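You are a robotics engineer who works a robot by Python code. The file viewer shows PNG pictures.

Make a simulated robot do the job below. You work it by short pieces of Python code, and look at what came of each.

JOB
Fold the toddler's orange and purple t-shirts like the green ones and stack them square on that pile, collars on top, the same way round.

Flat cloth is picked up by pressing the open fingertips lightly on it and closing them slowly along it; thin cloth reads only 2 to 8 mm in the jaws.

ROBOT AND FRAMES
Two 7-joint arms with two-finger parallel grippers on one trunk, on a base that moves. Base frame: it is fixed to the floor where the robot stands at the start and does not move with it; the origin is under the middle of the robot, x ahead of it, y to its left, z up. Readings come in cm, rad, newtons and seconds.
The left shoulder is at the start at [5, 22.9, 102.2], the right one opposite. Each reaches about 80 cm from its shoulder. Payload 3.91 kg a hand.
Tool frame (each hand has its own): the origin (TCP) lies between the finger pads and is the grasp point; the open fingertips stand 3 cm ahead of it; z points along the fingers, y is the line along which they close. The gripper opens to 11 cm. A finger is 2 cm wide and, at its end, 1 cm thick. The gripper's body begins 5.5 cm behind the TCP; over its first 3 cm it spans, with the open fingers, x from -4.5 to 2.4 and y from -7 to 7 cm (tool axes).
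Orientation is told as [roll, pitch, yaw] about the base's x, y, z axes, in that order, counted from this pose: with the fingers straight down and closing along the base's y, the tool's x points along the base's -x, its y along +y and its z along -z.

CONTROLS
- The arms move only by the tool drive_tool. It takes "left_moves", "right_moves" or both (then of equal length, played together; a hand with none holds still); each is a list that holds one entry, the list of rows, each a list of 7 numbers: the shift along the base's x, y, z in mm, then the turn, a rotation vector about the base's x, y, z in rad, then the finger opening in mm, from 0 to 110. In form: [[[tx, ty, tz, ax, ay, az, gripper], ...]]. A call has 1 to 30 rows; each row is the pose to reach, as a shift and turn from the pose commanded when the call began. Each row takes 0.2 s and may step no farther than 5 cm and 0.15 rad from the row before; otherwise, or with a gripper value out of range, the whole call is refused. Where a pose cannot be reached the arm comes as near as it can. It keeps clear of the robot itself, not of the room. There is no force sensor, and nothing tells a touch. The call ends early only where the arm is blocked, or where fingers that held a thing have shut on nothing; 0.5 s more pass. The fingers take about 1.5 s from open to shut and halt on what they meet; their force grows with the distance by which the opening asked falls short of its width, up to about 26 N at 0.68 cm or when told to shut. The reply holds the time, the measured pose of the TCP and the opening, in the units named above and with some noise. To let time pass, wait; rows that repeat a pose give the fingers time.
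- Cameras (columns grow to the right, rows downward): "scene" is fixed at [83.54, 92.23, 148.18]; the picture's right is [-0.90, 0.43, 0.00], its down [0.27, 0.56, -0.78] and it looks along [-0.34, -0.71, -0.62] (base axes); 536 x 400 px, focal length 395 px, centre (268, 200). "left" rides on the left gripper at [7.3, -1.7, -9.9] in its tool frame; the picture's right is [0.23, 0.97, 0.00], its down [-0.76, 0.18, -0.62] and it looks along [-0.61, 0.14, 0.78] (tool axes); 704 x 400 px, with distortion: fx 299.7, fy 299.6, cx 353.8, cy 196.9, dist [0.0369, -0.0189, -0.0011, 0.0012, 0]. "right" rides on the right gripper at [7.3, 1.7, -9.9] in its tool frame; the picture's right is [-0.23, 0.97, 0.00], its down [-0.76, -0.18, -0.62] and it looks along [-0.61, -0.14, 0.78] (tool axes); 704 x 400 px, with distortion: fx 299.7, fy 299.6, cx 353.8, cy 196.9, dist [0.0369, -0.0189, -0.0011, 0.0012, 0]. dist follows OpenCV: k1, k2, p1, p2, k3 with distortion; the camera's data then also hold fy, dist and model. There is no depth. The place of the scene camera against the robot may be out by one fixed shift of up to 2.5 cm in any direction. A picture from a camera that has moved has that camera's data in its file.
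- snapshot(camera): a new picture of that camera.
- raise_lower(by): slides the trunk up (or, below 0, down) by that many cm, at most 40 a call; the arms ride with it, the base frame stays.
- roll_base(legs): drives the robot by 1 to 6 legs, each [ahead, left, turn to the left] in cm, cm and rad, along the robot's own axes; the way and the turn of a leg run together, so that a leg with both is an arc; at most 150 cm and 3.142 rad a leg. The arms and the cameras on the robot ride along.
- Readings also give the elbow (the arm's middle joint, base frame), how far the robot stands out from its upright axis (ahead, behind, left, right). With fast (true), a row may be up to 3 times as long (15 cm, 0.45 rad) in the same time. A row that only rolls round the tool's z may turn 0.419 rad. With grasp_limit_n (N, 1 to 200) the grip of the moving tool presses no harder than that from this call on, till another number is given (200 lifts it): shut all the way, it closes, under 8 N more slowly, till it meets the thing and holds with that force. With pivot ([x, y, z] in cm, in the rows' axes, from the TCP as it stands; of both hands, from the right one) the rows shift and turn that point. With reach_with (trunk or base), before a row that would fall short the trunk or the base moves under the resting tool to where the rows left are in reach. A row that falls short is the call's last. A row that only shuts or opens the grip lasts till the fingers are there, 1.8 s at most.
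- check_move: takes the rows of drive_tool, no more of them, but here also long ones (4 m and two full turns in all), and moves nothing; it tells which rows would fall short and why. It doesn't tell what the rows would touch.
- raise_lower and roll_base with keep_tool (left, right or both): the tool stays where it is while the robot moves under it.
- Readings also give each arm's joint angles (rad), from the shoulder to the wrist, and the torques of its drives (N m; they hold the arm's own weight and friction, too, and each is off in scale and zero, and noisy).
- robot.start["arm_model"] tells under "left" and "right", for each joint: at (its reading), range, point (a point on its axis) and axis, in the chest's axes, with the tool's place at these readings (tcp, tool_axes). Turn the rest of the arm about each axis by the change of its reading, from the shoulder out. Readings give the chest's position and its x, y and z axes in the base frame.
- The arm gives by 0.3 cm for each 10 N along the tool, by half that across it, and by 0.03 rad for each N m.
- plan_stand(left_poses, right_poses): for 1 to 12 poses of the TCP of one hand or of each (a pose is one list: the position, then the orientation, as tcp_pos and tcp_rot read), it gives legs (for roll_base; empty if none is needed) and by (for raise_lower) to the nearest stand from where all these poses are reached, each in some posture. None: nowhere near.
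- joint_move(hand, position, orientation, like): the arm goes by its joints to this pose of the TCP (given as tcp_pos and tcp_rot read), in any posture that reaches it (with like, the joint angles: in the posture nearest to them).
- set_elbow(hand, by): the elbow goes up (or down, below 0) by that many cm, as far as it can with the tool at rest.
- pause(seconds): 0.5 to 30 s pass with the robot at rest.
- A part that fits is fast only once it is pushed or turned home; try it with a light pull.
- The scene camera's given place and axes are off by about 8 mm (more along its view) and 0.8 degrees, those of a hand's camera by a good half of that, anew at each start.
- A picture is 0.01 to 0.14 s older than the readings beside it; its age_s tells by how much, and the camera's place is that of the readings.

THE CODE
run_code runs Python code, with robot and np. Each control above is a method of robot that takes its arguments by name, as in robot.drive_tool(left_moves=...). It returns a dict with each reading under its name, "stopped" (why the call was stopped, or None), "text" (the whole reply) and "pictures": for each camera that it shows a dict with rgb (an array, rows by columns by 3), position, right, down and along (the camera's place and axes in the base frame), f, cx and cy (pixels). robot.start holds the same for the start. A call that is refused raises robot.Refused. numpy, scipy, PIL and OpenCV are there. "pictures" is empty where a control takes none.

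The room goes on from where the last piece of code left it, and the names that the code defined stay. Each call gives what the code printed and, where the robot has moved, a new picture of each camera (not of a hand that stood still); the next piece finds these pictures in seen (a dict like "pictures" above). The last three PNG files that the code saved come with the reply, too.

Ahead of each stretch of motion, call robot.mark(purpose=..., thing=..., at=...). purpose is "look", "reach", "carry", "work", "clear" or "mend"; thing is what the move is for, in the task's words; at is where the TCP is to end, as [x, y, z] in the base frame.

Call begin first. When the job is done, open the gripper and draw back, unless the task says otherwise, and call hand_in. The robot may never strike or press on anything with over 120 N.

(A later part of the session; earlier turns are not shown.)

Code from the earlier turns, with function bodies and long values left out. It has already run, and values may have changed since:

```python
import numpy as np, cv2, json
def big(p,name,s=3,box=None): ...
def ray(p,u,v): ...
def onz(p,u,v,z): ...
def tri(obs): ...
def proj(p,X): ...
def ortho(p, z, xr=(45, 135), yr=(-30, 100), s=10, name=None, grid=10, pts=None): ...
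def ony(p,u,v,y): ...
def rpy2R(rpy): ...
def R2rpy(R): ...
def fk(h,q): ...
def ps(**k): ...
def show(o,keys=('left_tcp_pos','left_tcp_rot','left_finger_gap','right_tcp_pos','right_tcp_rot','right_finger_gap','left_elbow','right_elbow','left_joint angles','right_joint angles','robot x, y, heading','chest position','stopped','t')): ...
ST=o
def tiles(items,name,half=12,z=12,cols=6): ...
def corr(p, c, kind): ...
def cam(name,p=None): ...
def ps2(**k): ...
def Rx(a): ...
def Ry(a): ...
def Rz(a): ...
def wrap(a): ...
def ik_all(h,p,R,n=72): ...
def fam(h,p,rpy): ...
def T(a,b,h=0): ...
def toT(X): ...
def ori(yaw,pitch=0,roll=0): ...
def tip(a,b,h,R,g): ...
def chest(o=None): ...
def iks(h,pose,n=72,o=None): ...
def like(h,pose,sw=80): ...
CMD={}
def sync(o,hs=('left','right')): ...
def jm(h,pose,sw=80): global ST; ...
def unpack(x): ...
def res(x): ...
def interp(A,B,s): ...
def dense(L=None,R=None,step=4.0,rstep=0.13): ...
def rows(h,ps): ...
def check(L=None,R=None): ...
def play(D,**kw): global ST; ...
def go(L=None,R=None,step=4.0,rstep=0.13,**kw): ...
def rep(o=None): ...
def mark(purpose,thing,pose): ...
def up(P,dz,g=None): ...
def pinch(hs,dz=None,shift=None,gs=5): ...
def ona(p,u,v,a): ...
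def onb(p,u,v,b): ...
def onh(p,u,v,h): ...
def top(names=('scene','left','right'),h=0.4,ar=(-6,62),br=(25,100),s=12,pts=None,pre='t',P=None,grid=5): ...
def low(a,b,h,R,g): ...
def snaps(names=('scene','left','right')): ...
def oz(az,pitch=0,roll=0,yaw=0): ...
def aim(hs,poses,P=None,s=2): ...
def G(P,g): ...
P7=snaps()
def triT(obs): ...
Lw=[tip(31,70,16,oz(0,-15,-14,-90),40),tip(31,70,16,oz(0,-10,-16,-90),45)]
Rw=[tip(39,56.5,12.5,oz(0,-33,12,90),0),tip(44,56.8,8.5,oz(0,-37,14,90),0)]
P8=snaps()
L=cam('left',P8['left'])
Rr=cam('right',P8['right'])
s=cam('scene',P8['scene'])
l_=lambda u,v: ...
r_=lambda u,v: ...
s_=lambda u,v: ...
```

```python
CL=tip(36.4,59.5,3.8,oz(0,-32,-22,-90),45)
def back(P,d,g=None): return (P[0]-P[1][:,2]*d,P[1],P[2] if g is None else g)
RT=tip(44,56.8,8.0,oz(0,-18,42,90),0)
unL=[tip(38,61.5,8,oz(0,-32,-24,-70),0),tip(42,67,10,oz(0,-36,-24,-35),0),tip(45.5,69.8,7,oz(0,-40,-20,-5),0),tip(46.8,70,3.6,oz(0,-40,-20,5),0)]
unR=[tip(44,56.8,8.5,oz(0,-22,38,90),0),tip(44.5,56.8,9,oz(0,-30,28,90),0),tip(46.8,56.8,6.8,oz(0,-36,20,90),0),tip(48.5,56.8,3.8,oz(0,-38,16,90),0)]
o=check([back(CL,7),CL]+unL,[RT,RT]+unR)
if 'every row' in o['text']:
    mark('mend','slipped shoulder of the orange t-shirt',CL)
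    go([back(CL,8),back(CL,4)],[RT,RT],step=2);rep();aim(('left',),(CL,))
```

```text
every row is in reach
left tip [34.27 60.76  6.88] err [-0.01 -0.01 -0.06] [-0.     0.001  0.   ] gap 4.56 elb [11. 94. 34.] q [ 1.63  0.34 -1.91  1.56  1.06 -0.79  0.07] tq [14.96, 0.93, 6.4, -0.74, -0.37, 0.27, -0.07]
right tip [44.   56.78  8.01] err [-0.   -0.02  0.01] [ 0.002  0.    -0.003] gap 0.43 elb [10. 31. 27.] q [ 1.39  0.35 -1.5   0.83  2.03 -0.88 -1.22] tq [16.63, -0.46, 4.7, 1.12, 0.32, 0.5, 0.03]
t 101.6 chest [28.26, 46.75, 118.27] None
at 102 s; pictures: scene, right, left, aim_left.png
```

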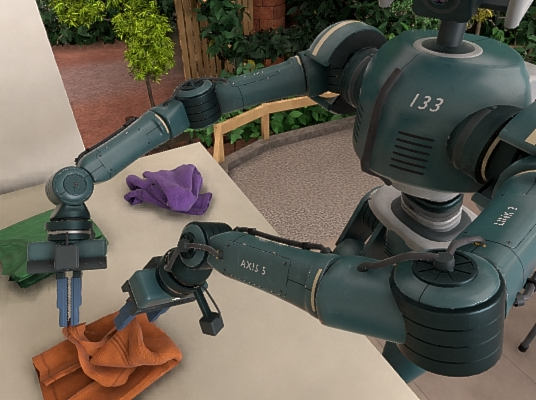

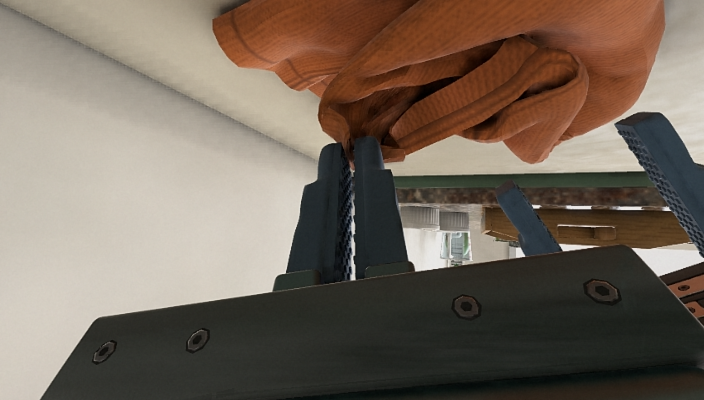

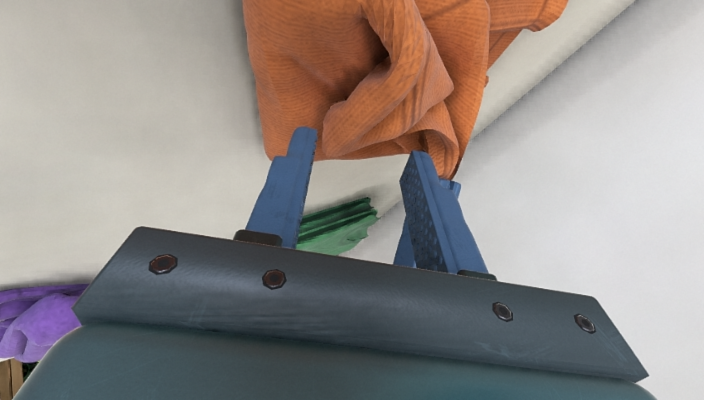

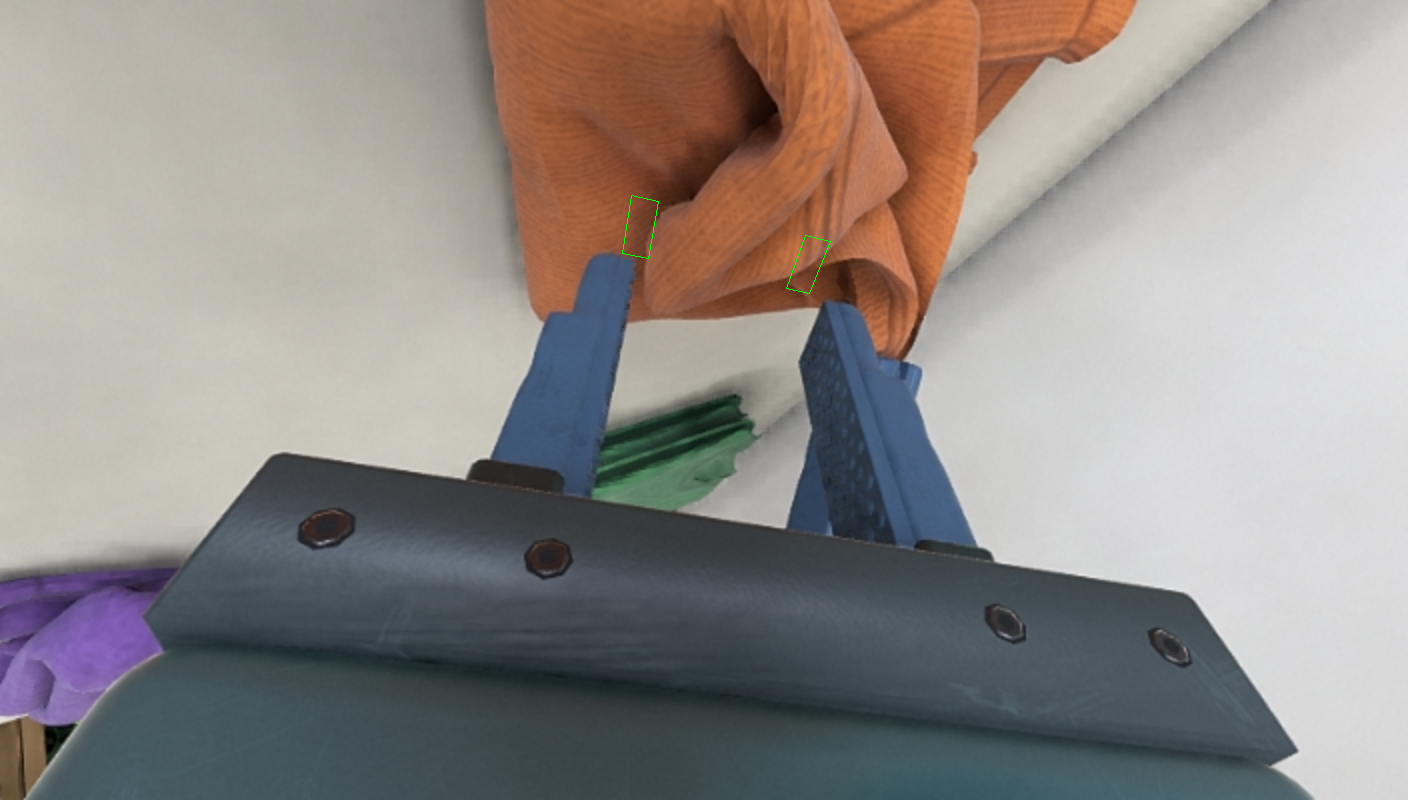

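```python
CL=tip(36.1,59.4,3.7,oz(0,-30,-22,-90),54)
go([back(CL,2.5),CL],None,step=1.2)
pinch(['left'],gs=8);rep()
if ST['left_finger_gap']>0.25:
    go(unL[:1],unR[:1],step=1.6);rep()
```

```text
left tip [36.09 59.38  3.7 ] err [-0.01 -0.02  0.  ] [ 0.002 -0.001 -0.002] gap 0.43 elb [11. 91. 31.] q [ 1.56  0.26 -1.91  1.39  1.13 -0.73 -0.04] tq [14.99, 0.39, 5.92, -0.97, -0.29, 0.38, -0.08]
right tip [44.01 56.78  8.02] err [ 0.01 -0.02  0.02] [ 0.002  0.    -0.003] gap 0.43 elb [10. 31. 27.] q [ 1.39  0.35 -1.5   0.83  2.03 -0.88 -1.22] tq [16.77, -0.04, 4.99, 0.82, 0.4, 0.47, 0.01]
t 106.9 chest [28.27, 46.74, 118.27] None
left tip [38.03 61.52  8.02] err [0.03 0.01 0.02] [-0.001 -0.002  0.003] gap 0.41 elb [11. 94. 32.] q [ 1.59  0.34 -1.83  1.42  1.16 -0.76  0.23] tq [14.69, 0.44, 6.24, -0.92, -0.35, 0.53, -0.05]
right tip [44.   56.84  8.55] err [-0.01  0.04  0.05] [ 0.002  0.002 -0.002] gap 0.43 elb [10. 30. 29.] q [ 1.46  0.38 -1.62  0.96  1.95 -0.77 -1.06] tq [16.44, 0.61, 5.19, 0.25, 0.12, 0.61, -0.03]
t 108.3 chest [28.26, 46.73, 118.16] None
at 108 s; pictures: scene, right, left
```

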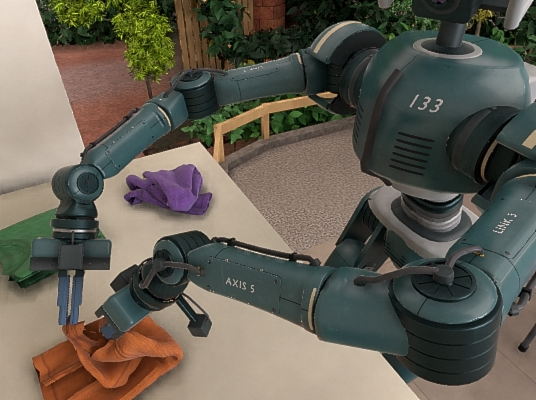

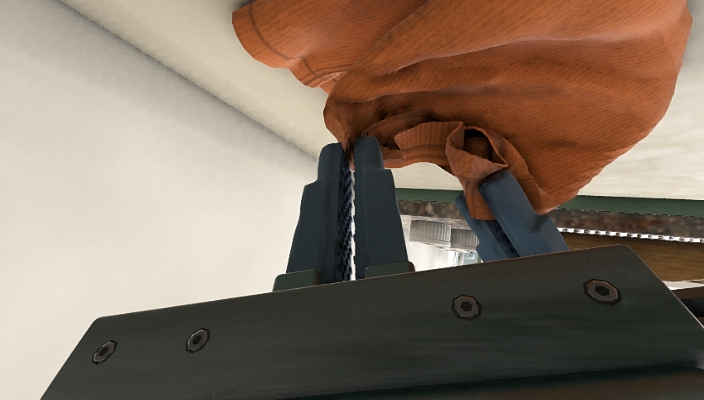

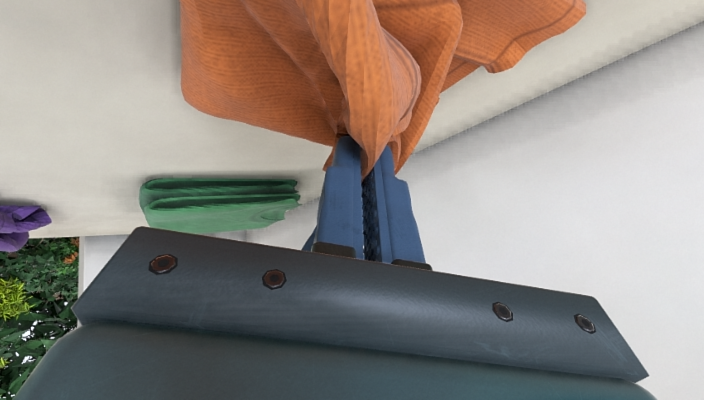

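```python
mark('work','fold the orange t-shirt in half',unL[-1])
go(unL[1:3],unR[1:3],step=1.8);rep()
P9=snaps();big(P9['scene'],'c.png',6,(0,220,240,400))
```

```text
left tip [45.58 69.73  6.99] err [ 0.08 -0.05 -0.02] [-0.001 -0.005 -0.003] gap 0.41 elb [10. 96. 28.] q [ 1.42  0.41 -1.64  1.22  1.03 -0.74  1.1 ] tq [15.93, 1.46, 5.76, -0.62, -0.39, 0.24, -0.07]
right tip [46.76 56.86  6.78] err [-0.05  0.05 -0.02] [ 0.    -0.002  0.003] gap 0.43 elb [11. 33. 32.] q [ 1.6   0.26 -1.96  1.02  1.48 -0.59 -0.54] tq [17.27, 1.41, 4.45, -1.49, -0.46, 0.39, 0.0]
t 110.8 chest [28.25, 46.73, 118.2] None
at 111 s; pictures: scene, right, left, c.png
```

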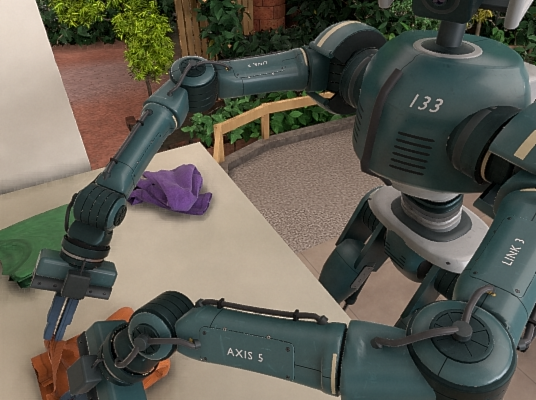

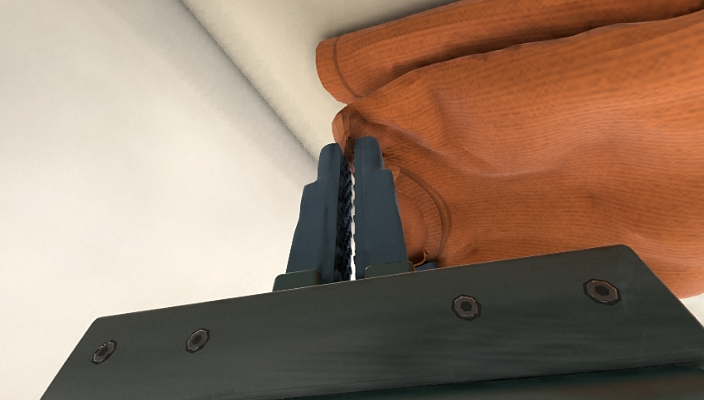

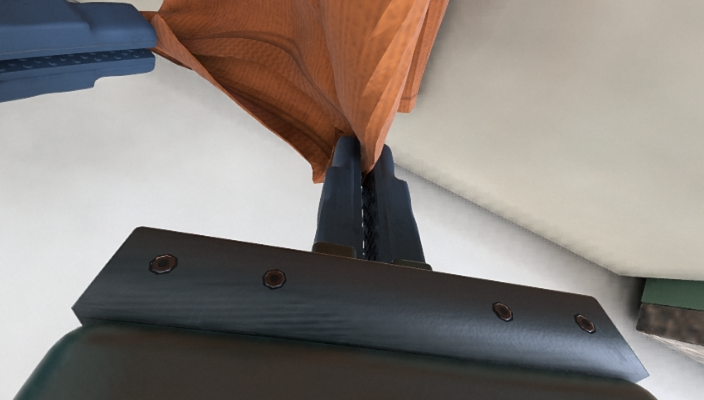

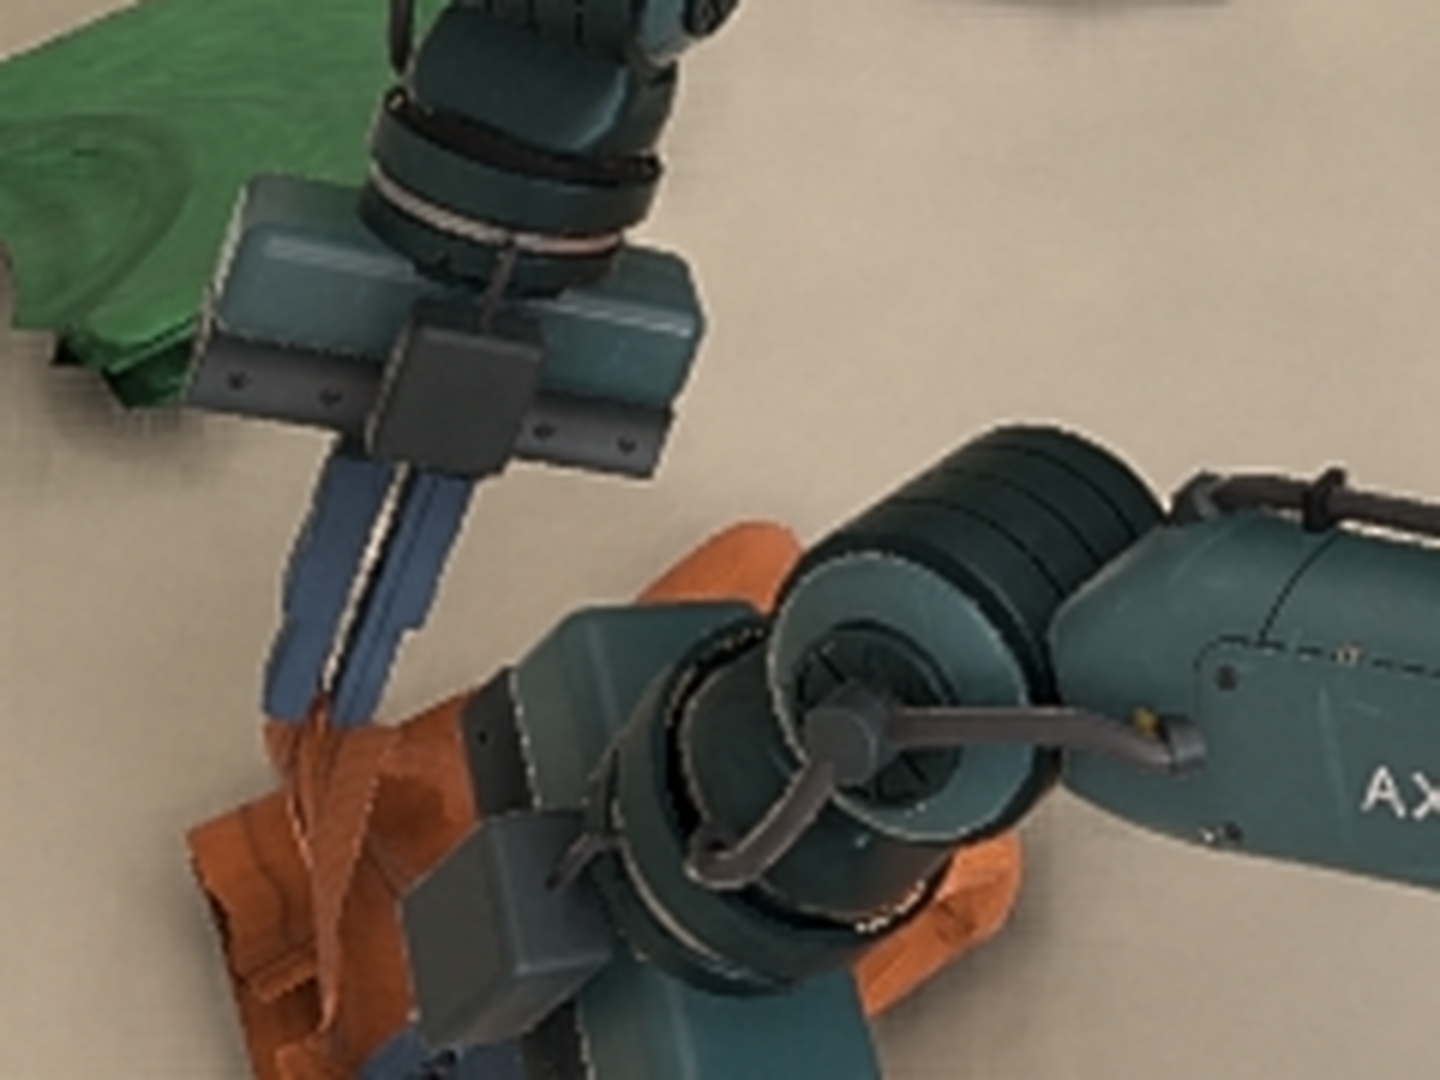

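```python
EL=tip(47.0,70.0,3.2,oz(0,-40,-20,0),0);ER=tip(48.6,57.0,3.2,oz(0,-38,16,90),0)
go([EL],[ER],step=1.2)
Lw=[G(EL,20),G(EL,20),tip(47.3,71.3,3.6,oz(0,-40,-20,0),24),tip(46,73,9,oz(0,-38,-18,-10),30),tip(30,72,17,oz(0,-12,-12,-90),50)]
Rw=[G(ER,18),G(ER,18),tip(50.8,57,3.3,oz(0,-40,16,90),22),tip(49,55,9,oz(0,-38,16,90),30),tip(32,51,17,oz(0,-12,12,90),50)]
mark('clear','folded orange t-shirt',Lw[-1])
go(Lw,Rw,step=[1,1,0.8,2.2,4],rstep=0.145);rep()
P10=snaps();top(P=P10,h=2,ar=(22,58),br=(45,80),s=20)
```

```text
left tip [30.04 71.96 16.97] err [ 0.04 -0.03 -0.03] [-0.003 -0.002 -0.002] gap 5.05 elb [  8. 101.  37.] q [ 1.74  0.58 -1.63  1.58  1.65 -1.31 -0.54] tq [13.53, 0.37, 6.26, -1.46, -0.07, 0.29, -0.01]
right tip [32.   50.99 17.  ] err [ 0.   -0.02 -0.  ] [ 0.006 -0.    -0.001] gap 4.83 elb [ 7. 25. 40.] q [ 1.9   0.55 -1.88  1.48  1.83 -1.17 -0.68] tq [13.83, -0.99, 6.04, -1.99, -0.02, 0.24, -0.01]
t 125.6 chest [28.26, 46.72, 118.23] None
at 126 s; pictures: scene, right, left, tscene.png, tleft.png, tright.png
```

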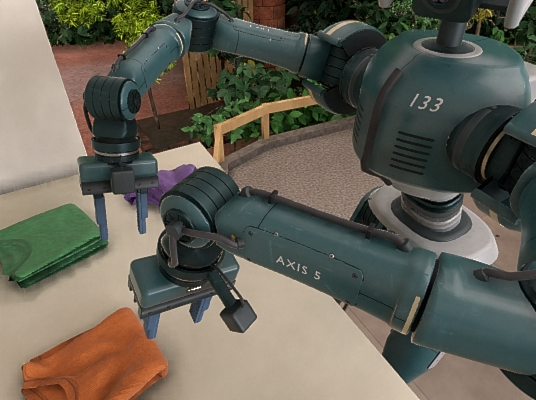

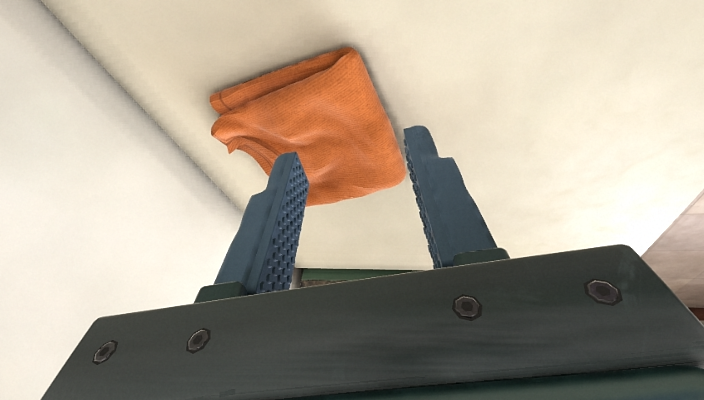

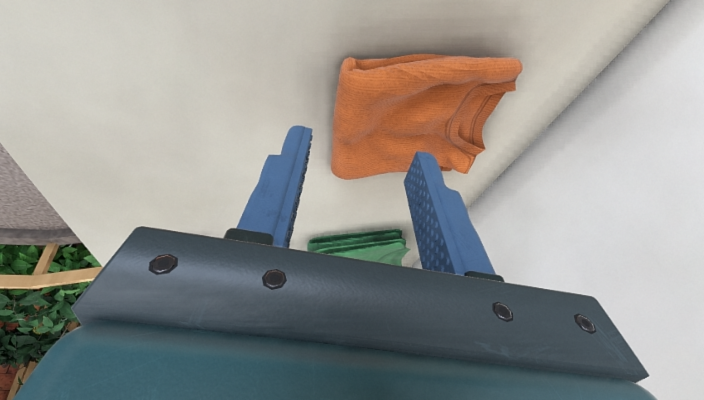

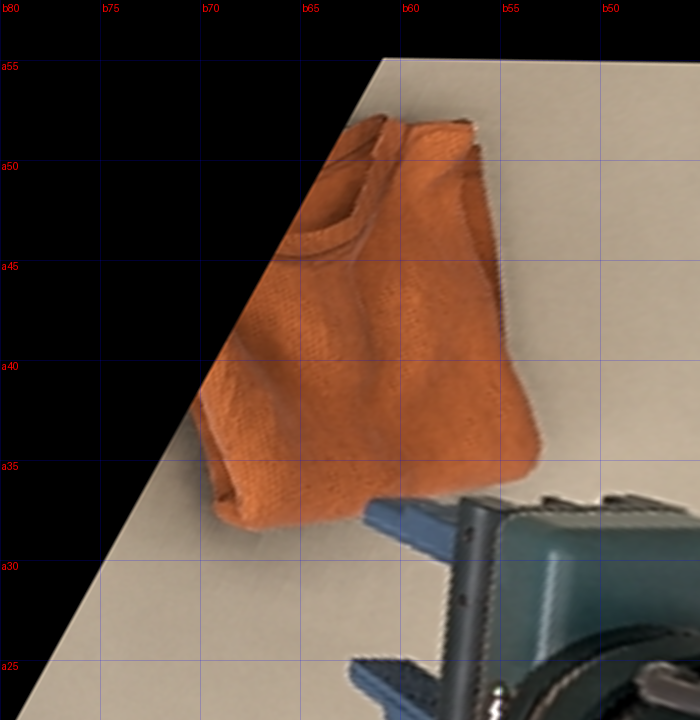

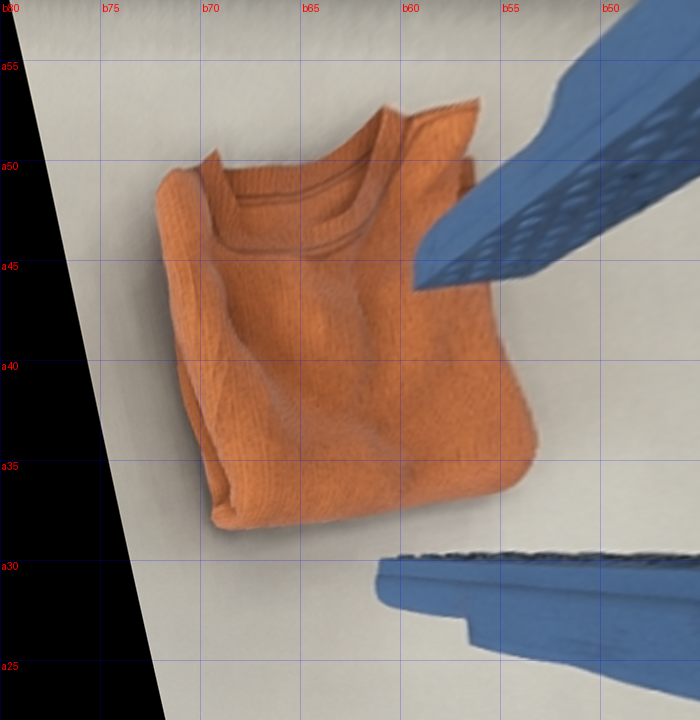

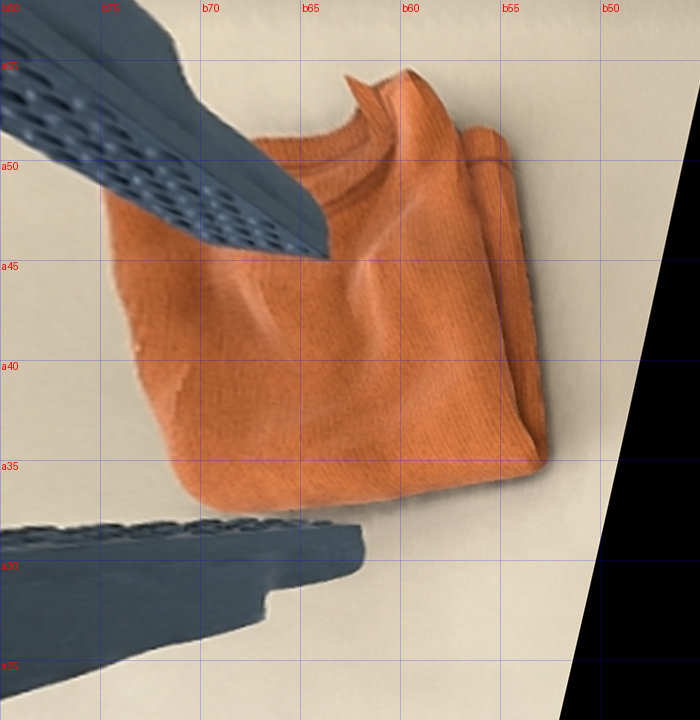

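```python
CON={'left':0.12,'right':0.38};OFFA={'left':0.0,'right':0.35}
def scoop(h,c,az,w,n,f,fh,base=0.0,roll=12,g=None,lift=0):
    "c: centre of the fold edge (a,b); w: side offset; n,f: near and far fingertip along the bundle; fh: far tip height"
    u=np.array([np.cos(np.radians(az)),np.sin(np.radians(az))]);v=np.array([-u[1],u[0]]);sg=1 if h=='left' else -1
    p=0.3
    for _ in range(8): p=np.arctan2(fh-0.6*np.sin(p),f-n)
    nh=0.6*np.sin(p);q=np.array(c)+u*(n+f)/2+v*w*sg
    R=oz(az,-np.degrees(p),-sg*roll,-sg*90)
    return tip(q[0]+OFFA[h],q[1],base+lift+CON[h]+0.93*np.sin(np.radians(roll))+(nh+fh)/2,R,10*np.hypot(f-n,fh-nh) if g is None else g)
BC=(32.7,61.3);BAZ=8.5
SL=scoop('left',BC,BAZ,5.6,-0.9,4.2,1.25);SR=scoop('right',BC,BAZ,5.6,-0.9,4.2,1.25)
ns=[-0.2,0.5,1.2,1.8,2.3,2.7,3.0]
scL=[scoop('left',BC,BAZ,5.6,n,4.2,1.25) for n in ns];scR=[scoop('right',BC,BAZ,5.6,n,4.2,1.25) for n in ns]
print([round(p[2]) for p in scL])
o=check([up(SL,5),SL]+scL,[up(SR,5),SR]+scR)
if 'every row' in o['text']:
    mark('reach','folded orange t-shirt',SL)
    go([up(SL,4.5)],[up(SR,4.5)],step=2.5);rep();aim(('left','right'),(SL,SR))
```

```text
[45, 39, 32, 26, 21, 18, 15]
every row is in reach
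left tip [33.55 67.09  5.5 ] err [ 0.04  0.02 -0.01] [-0.001 -0.002 -0.   ] gap 5.05 elb [11. 95. 32.] q [ 1.57  0.37 -1.75  1.36  1.48 -1.12 -0.36] tq [14.71, 0.03, 6.09, -0.9, -0.15, 0.31, -0.12]
right tip [35.46 56.    5.72] err [-0.06  0.01 -0.04] [-0.005 -0.004  0.   ] gap 5.13 elb [10. 31. 34.] q [ 1.66  0.34 -1.9   1.21  1.78 -1.02 -0.88] tq [15.72, 0.05, 5.39, -0.64, -0.08, 0.35, 0.01]
t 127.5 chest [28.26, 46.72, 118.18] None
at 127 s; pictures: scene, right, left, aim_left.png, aim_right.png
```

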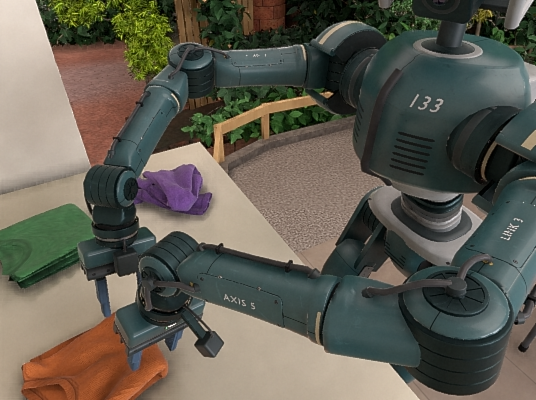

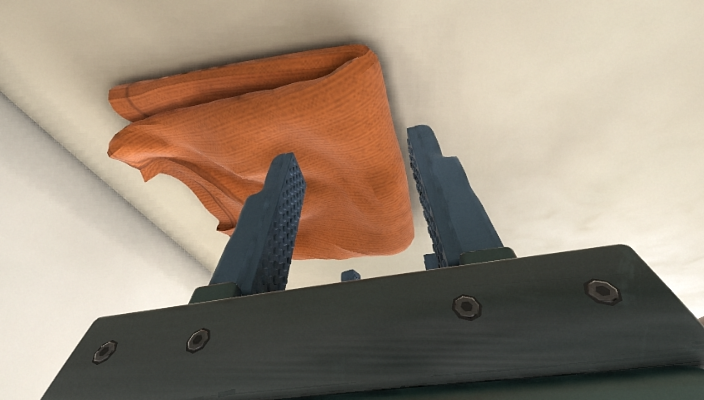

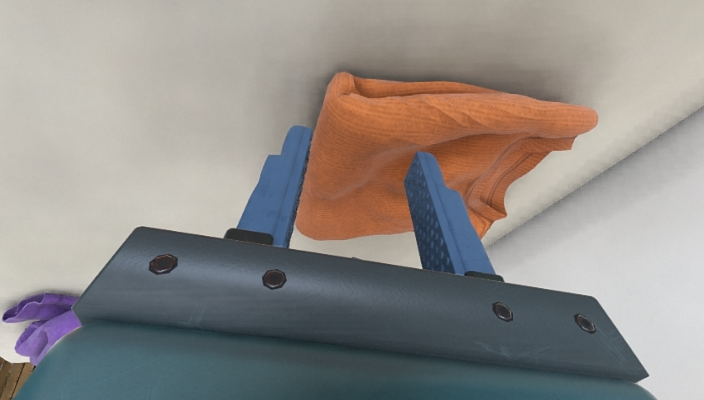

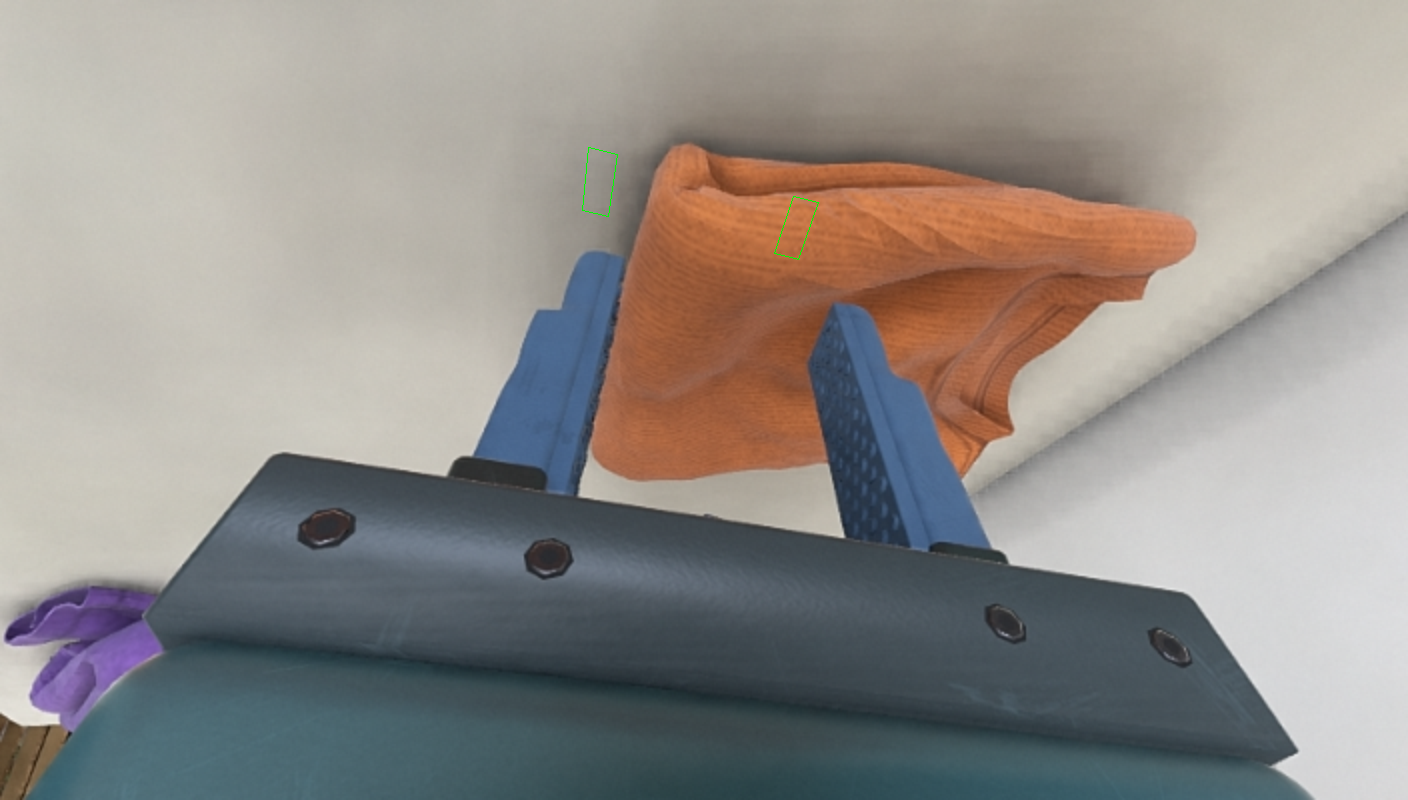

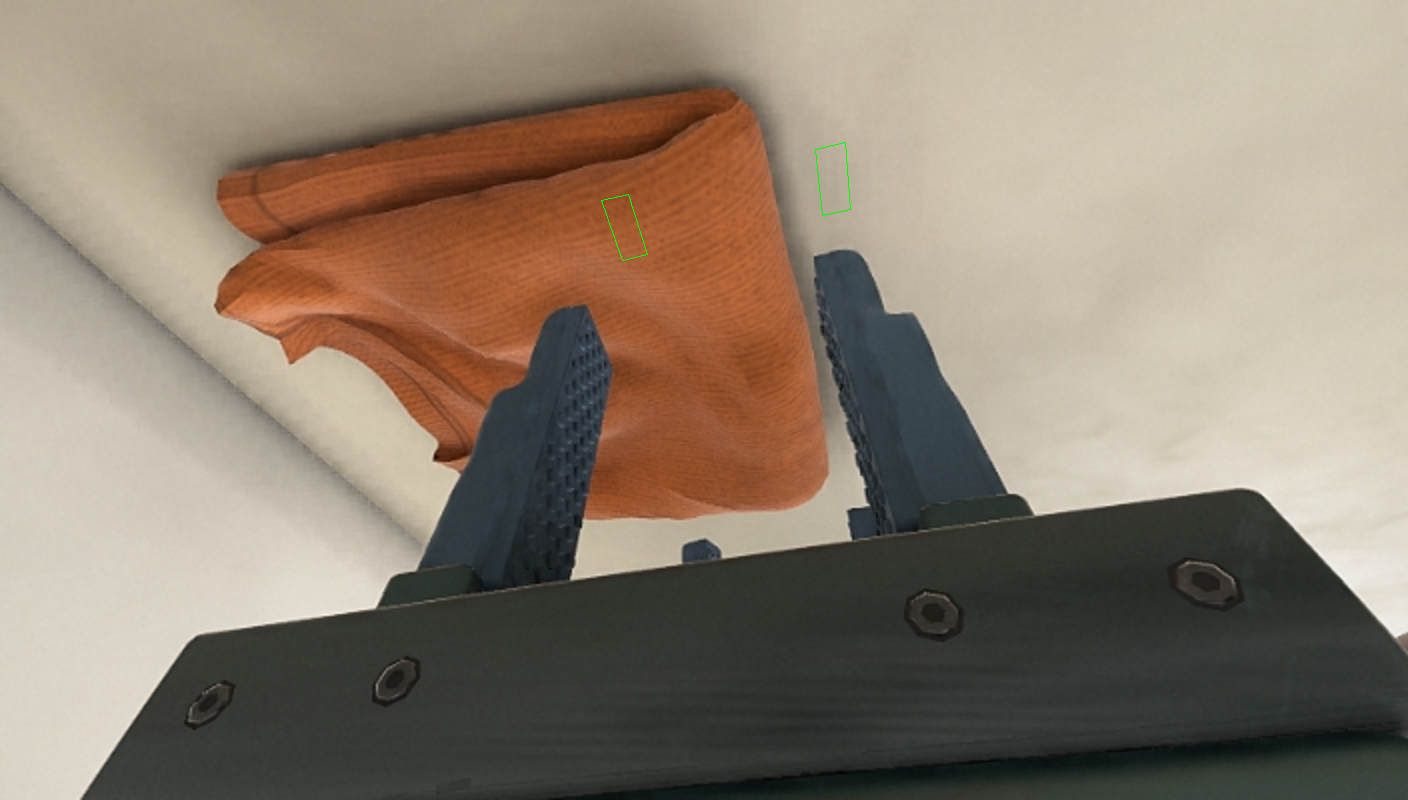

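```python
BC=(32.75,60.95)
SL=scoop('left',BC,BAZ,5.6,-0.9,4.2,1.25);SR=scoop('right',BC,BAZ,5.6,-0.9,4.2,1.25)
scL=[scoop('left',BC,BAZ,5.6,n,4.2,1.25) for n in ns];scR=[scoop('right',BC,BAZ,5.6,n,4.2,1.25) for n in ns]
go([up(SL,1),SL],[up(SR,1),SR],step=[1.2,0.5]);rep()
go(scL+[G(scL[-1],0)]*3,scR+[G(scR[-1],0)]*3);rep()
```

```text
left tip [33.56 66.69  0.99] err [ 0.   -0.04 -0.02] [-0.001 -0.002 -0.   ] gap 5.05 elb [11. 94. 29.] q [ 1.49  0.34 -1.78  1.31  1.43 -1.04 -0.35] tq [15.21, 0.41, 5.88, -0.24, -0.15, 0.21, -0.04]
right tip [35.55 55.58  1.25] err [-0.01 -0.06 -0.01] [-0.005 -0.004 -0.002] gap 5.13 elb [10. 32. 32.] q [ 1.59  0.32 -1.96  1.17  1.77 -0.93 -0.91] tq [15.23, -0.38, 4.94, -0.36, -0.12, 0.31, 0.03]
t 128.9 chest [28.25, 46.72, 118.22] None
left tip [35.49 66.92  1.2 ] err [ 0.   -0.09  0.08] [-0.001 -0.005 -0.005] gap 0.86 elb [11. 94. 29.] q [ 1.5   0.35 -1.92  1.54  0.78 -0.99  0.22] tq [13.3, 1.02, 5.09, -0.38, -0.22, -0.1, -0.07]
right tip [37.48 55.97  1.54] err [-0.02  0.01  0.15] [ 0.003 -0.006  0.004] gap 0.81 elb [ 9. 29. 33.] q [ 1.62  0.42 -2.09  1.48  1.   -0.6  -0.17] tq [12.98, 0.42, 4.2, -0.82, -0.2, 0.04, -0.05]
t 131.8 chest [28.21, 46.71, 118.27] None
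at 132 s; pictures: scene, right, left
```

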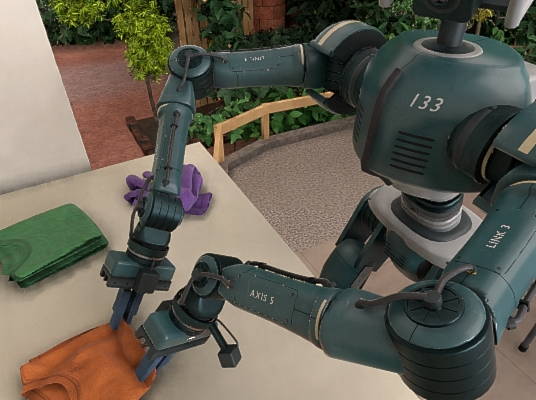

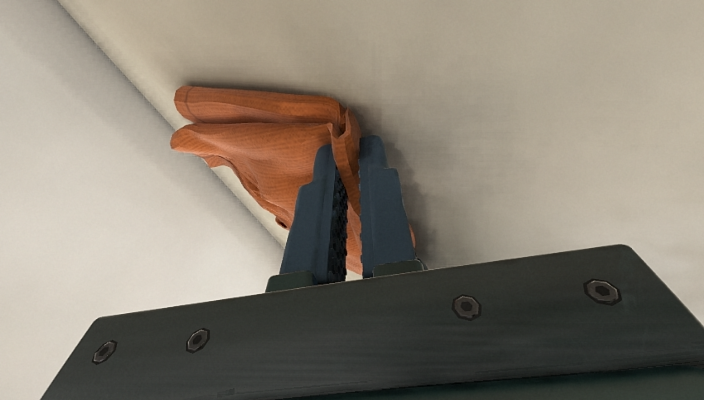

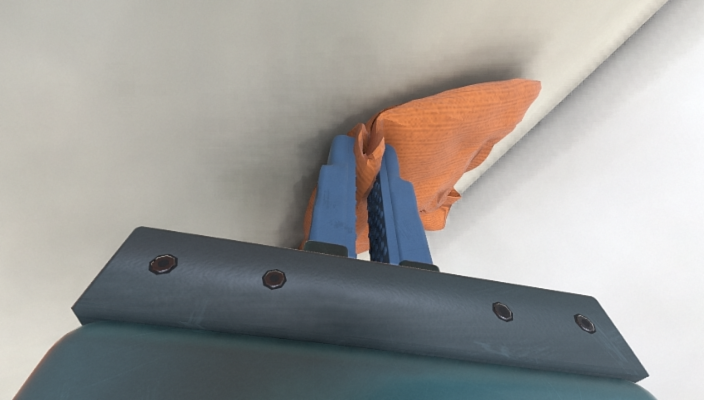

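```python
def pair(a,b,h,az,pitch,w=5.6,roll=12,g=0):
    v=np.array([-np.sin(np.radians(az)),np.cos(np.radians(az))]);out=[]
    for hh,sg in(('left',1),('right',-1)):
        out.append(tip(a+sg*w*v[0]+OFFA[hh],b+sg*w*v[1],h+CON[hh],oz(az,pitch,-sg*roll,-sg*90),g))
    return out
def gopair(ps,**k): return go([p[0] for p in ps],[p[1] for p in ps],**k)
def chkpair(ps): return 'every row' in check([p[0] for p in ps],[p[1] for p in ps])['text']
W=[pair(37,61.5,7,9,-45),pair(38,61.5,14,10,-55),pair(38,61.5,20,11,-62)]
if chkpair(W):
    mark('carry','folded orange t-shirt',W[-1][0]);gopair(W,step=1.8);rep()
    Q=snaps();big(Q['scene'],'c.png',6,(0,180,240,400))
```

```text
every row is in reach
left tip [36.97 66.99 20.13] err [ 0.04 -0.    0.01] [-0.002  0.002 -0.001] gap 0.84 elb [10. 94. 37.] q [ 1.75  0.34 -1.84  1.76  0.58 -1.38  0.41] tq [14.41, 0.48, 6.37, -1.7, -0.8, -0.21, -0.11]
right tip [39.43 56.04 20.37] err [ 0.01  0.04 -0.01] [-0.002  0.002 -0.   ] gap 0.78 elb [ 7. 25. 38.] q [ 1.8   0.57 -1.92  1.77  0.57 -0.82  0.13] tq [13.53, -0.23, 6.62, -1.3, -0.88, -0.01, 0.02]
t 134.7 chest [28.26, 46.72, 118.3] None
at 135 s; pictures: scene, right, left, c.png
```

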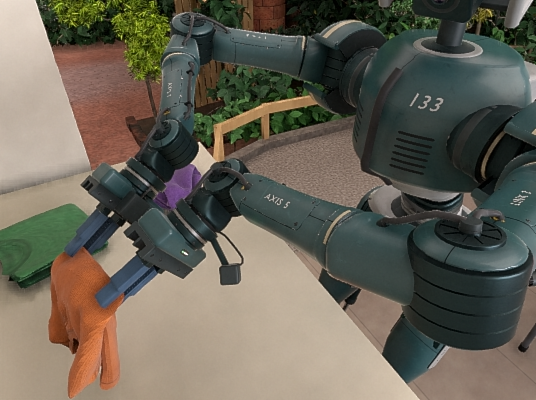

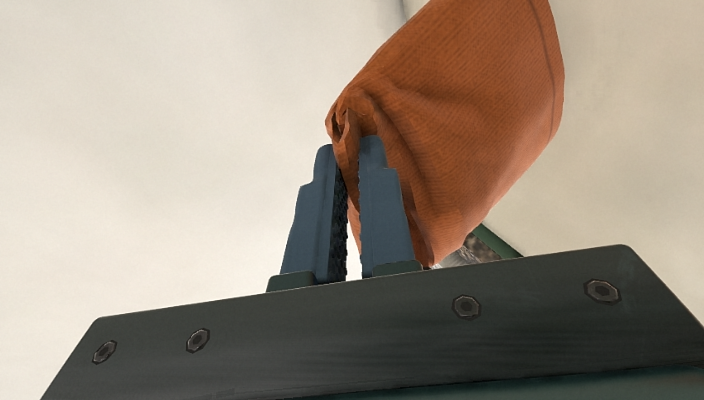

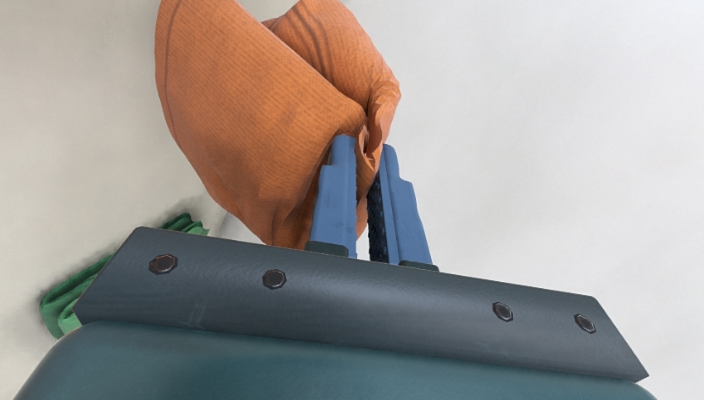

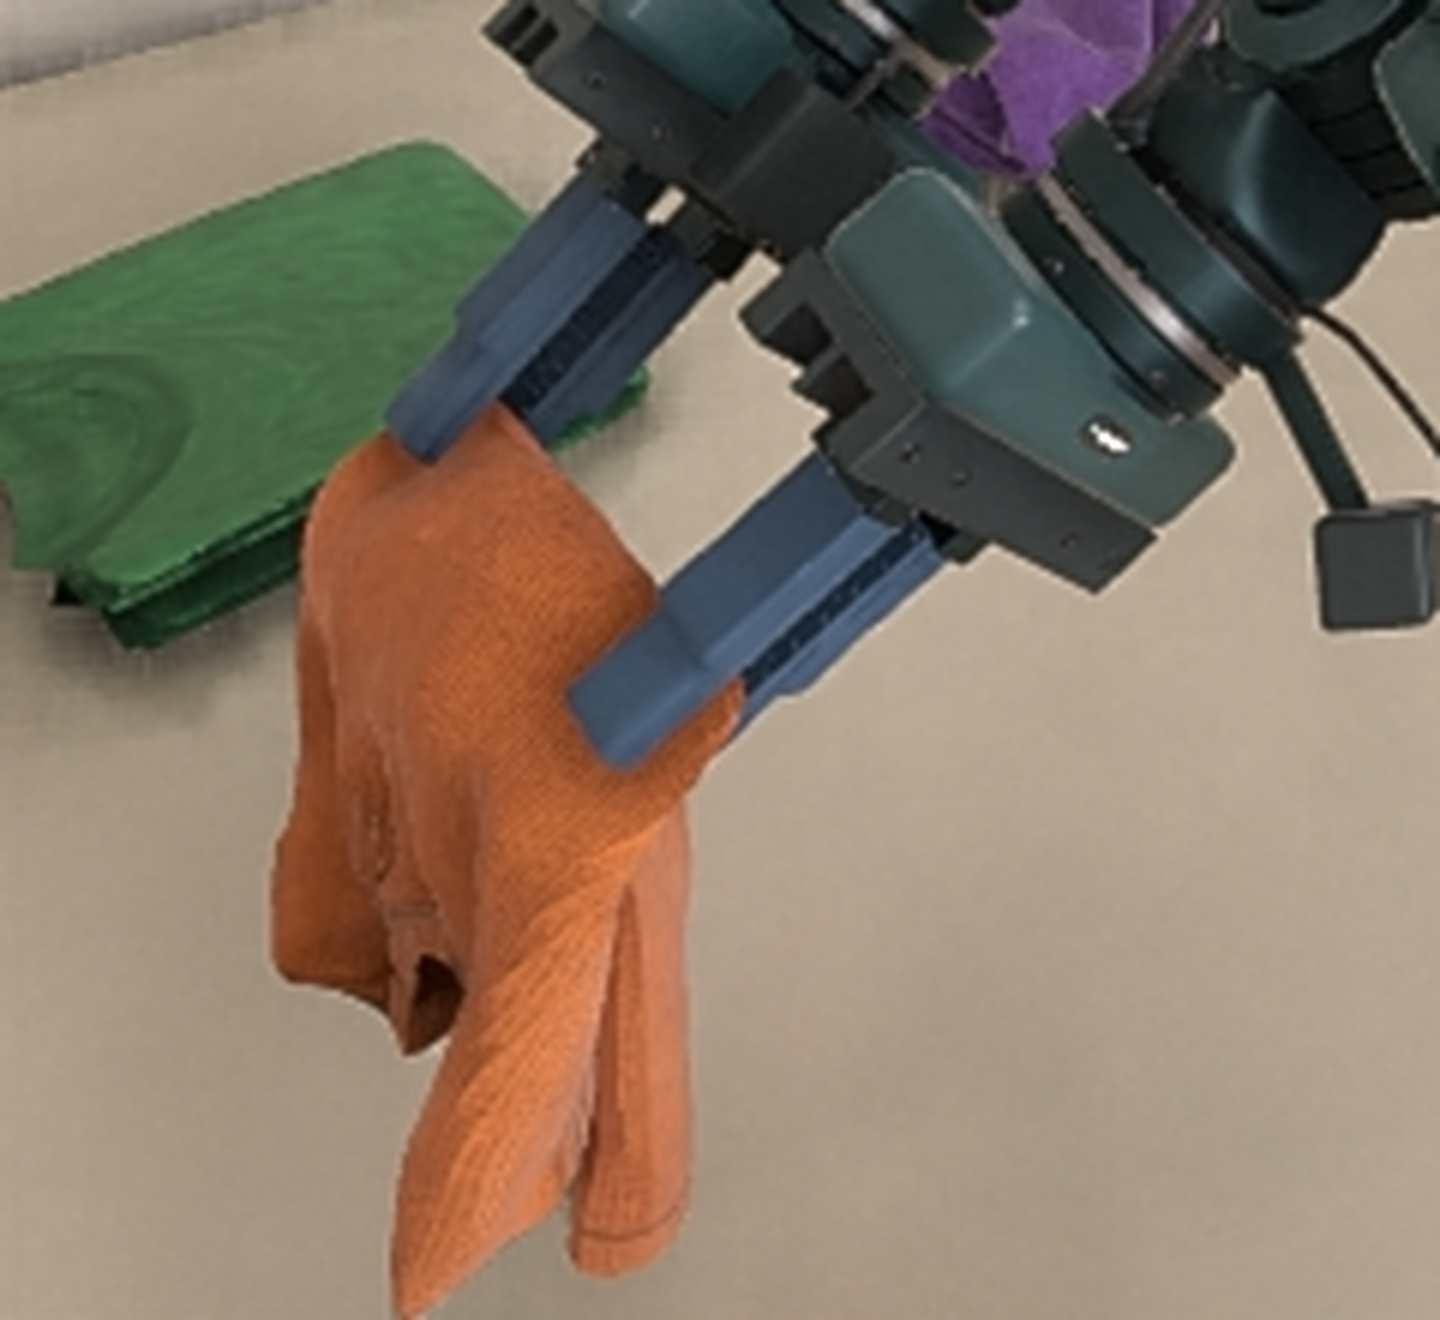

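```python
s=cam('scene',Q['scene']);L=cam('left',Q['left']);Rr=cam('right',Q['right'])
for b in(68,69.5): print('hem L',onb(s,610/6,180+1275/6,b),'collar L',onb(s,405/6,180+1318/6,b))
print('collar R',onb(s,285/6,180+975/6,55),'neck R',onb(s,408/6,180+1052/6,59))
for h in(4,5,6): print(h,'L hem edge',onh(L,156,50,h),onh(L,170,130,h),onh(L,207,187,h),'R hem edge',onh(Rr,550,5,h),onh(Rr,564,80,h),onh(Rr,555,135,h))
print(ST['robot x, y, heading'],ST['chest axes'],ST['stands out'])
PN=toT([91.2,12.85,89.3]);print('pile near edge',PN)
```

```text
hem L [41.4 68.   3.3] collar L [45.6 68.   5.4]
hem L [41.1 69.5  5.7] collar L [45.1 69.5  7.7]
collar R [47.7 55.   3.1] neck R [45. 59.  3.]
4 L hem edge [38.7 63.4  4. ] [41.1 56.5  4. ] [47.9 47.   4. ] R hem edge [41.6 57.9  4. ] [39.5 62.5  4. ] [39.  67.7  4. ]
5 L hem edge [37.9 63.9  5. ] [40.1 57.4  5. ] [46.5 48.4  5. ] R hem edge [40.9 57.2  5. ] [39.  61.7  5. ] [38.5 66.5  5. ]
6 L hem edge [37.  64.4  6. ] [39.2 58.2  6. ] [45.2 49.8  6. ] R hem edge [40.3 56.6  6. ] [38.5 60.8  6. ] [38.  65.4  6. ]
[28.32, 46.94, 0.047] [[0.9987, 0.0508, -0.0002], [-0.0508, 0.9987, -0.0001], [0.0002, 0.0001, 1.0]] [65.0, 30.0, 37.0, 44.0]
pile near edge [36.477 25.208  3.3  ]
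at 135 s; pictures: none, as the robot has not moved
```

```python
def legs_to(pts,start):
    "pts: list of (x,y,heading) in the base frame -> legs"
    x,y,hd=start;out=[]
    for X_,Y_,H_ in pts:
        t=H_-hd;m=hd+t/2;k=1 if abs(t)<1e-6 else (t/2)/np.sin(t/2);dx,dy=X_-x,Y_-y
        out.append([float(k*(dx*np.cos(m)+dy*np.sin(m))),float(k*(-dx*np.sin(m)+dy*np.cos(m))),float(t)]);x,y,hd=X_,Y_,H_
    return out
def basepose(o=None):
    c,A=chest(o);return (c[0],c[1],np.arctan2(A[1,0],A[0,0]))
def roll(pts,**k):
    global ST
    ST=robot.roll_base(legs=legs_to(pts,basepose()),**k);sync(ST);print('base',np.round(basepose(),3),ST['stopped'])
W=[pair(38,61.5,23.5,9,-63)]
robot.mark(purpose='carry',thing='folded orange t-shirt to the green pile',at=[96.,16.,109.])
gopair(W,step=1.8)
roll([(22.5,38,0.051),(22.5,20,0.051),(30.5,3,0.19)]);rep()
```

```text
base [30.6    2.99   0.193] None
left tip [35.68 31.87 23.62] err [0. 0. 0.] [0. 0. 0.] gap 0.84 elb [ 5. 55. 39.] q [ 1.82  0.36 -1.82  1.78  0.63 -1.36  0.36] tq [13.87, 1.44, 6.22, -1.67, -0.93, -0.14, -0.07]
right tip [39.25 21.27 23.86] err [0. 0. 0.] [0. 0. 0.] gap 0.78 elb [ 11. -14.  39.] q [ 1.86  0.56 -1.88  1.79  0.63 -0.89  0.12] tq [13.64, -0.36, 6.49, -1.63, -0.81, -0.11, 0.0]
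t 141.3 chest [30.6, 2.99, 118.2] None
at 141 s; pictures: scene, right, left
```

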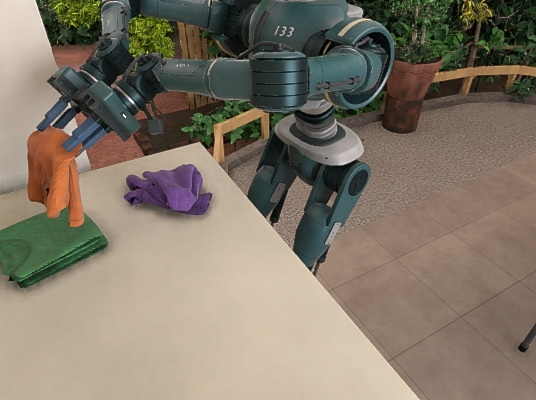

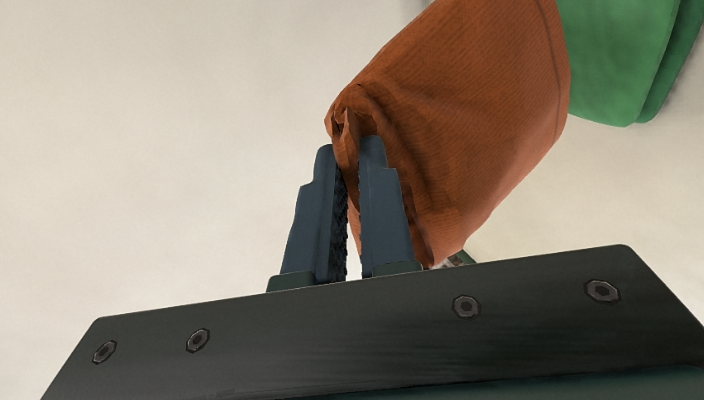

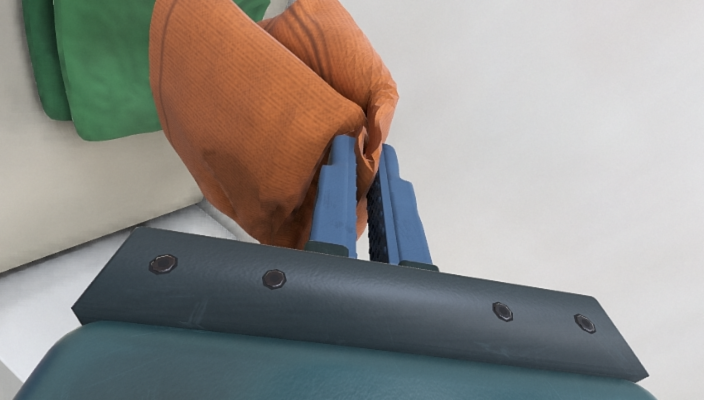

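```python
L=cam('left');Rr=cam('right');s=cam('scene')
print('L: near R corner',onh(L,80,138,2.8),' near edge',onh(L,57,30,2.6),' R side',onh(L,150,131,3))
print('R: near L corner',onh(Rr,633,124,2.8),' near edge',onh(Rr,672,20,2.6),' L side',onh(Rr,580,119,3))
print('before',toT([88.6,20.7,89]),toT([93.8,5.0,89]),'necks',toT([107.8,23.2,89]),toT([110.74,14.44,89]))
for hh in('left','right'):
    p,R,_=CMD[hh];print(hh,np.round(proj(s,p+R@[0,0,3]),1))
PAZ=14.6;PU=np.array([np.cos(np.radians(PAZ)),np.sin(np.radians(PAZ))]);PV=np.array([-PU[1],PU[0]]);PN=np.array([36.5,25.2])
def pp(sv,hr,pitch,base=3.4,w=0,g=0,**k):
    q=PN+PU*sv+PV*w;return pair(q[0],q[1],base+hr,PAZ,pitch,g=g,**k)
W=[pp(12.5,19,-66),pp(14.5,17,-68),pp(13.3,14.8,-66),pp(9.5,11.7,-62),pp(6.2,7.8,-58),pp(3.8,3.8,-54),pp(2.8,1.2,-52)]
chkpair(W);big(seen['scene'],'c.png',6,(0,80,160,300))
```

```text
L: near R corner [38.1 18.3  2.8]  near edge [35.7 26.7  2.6]  R side [44.  18.7  3. ]
R: near L corner [35.  33.2  2.8]  near edge [36.7 25.3  2.6]  L side [38.6 35.   3. ]
before [34.353 33.2    3.   ] [38.602 17.216  3.   ] necks [53.668 34.544  3.   ] [56.077 25.623  3.   ]
left [ 66.8 152. ]
right [ 40.  131.1]
every row is in reach
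at 144 s; pictures: scene, c.png
```

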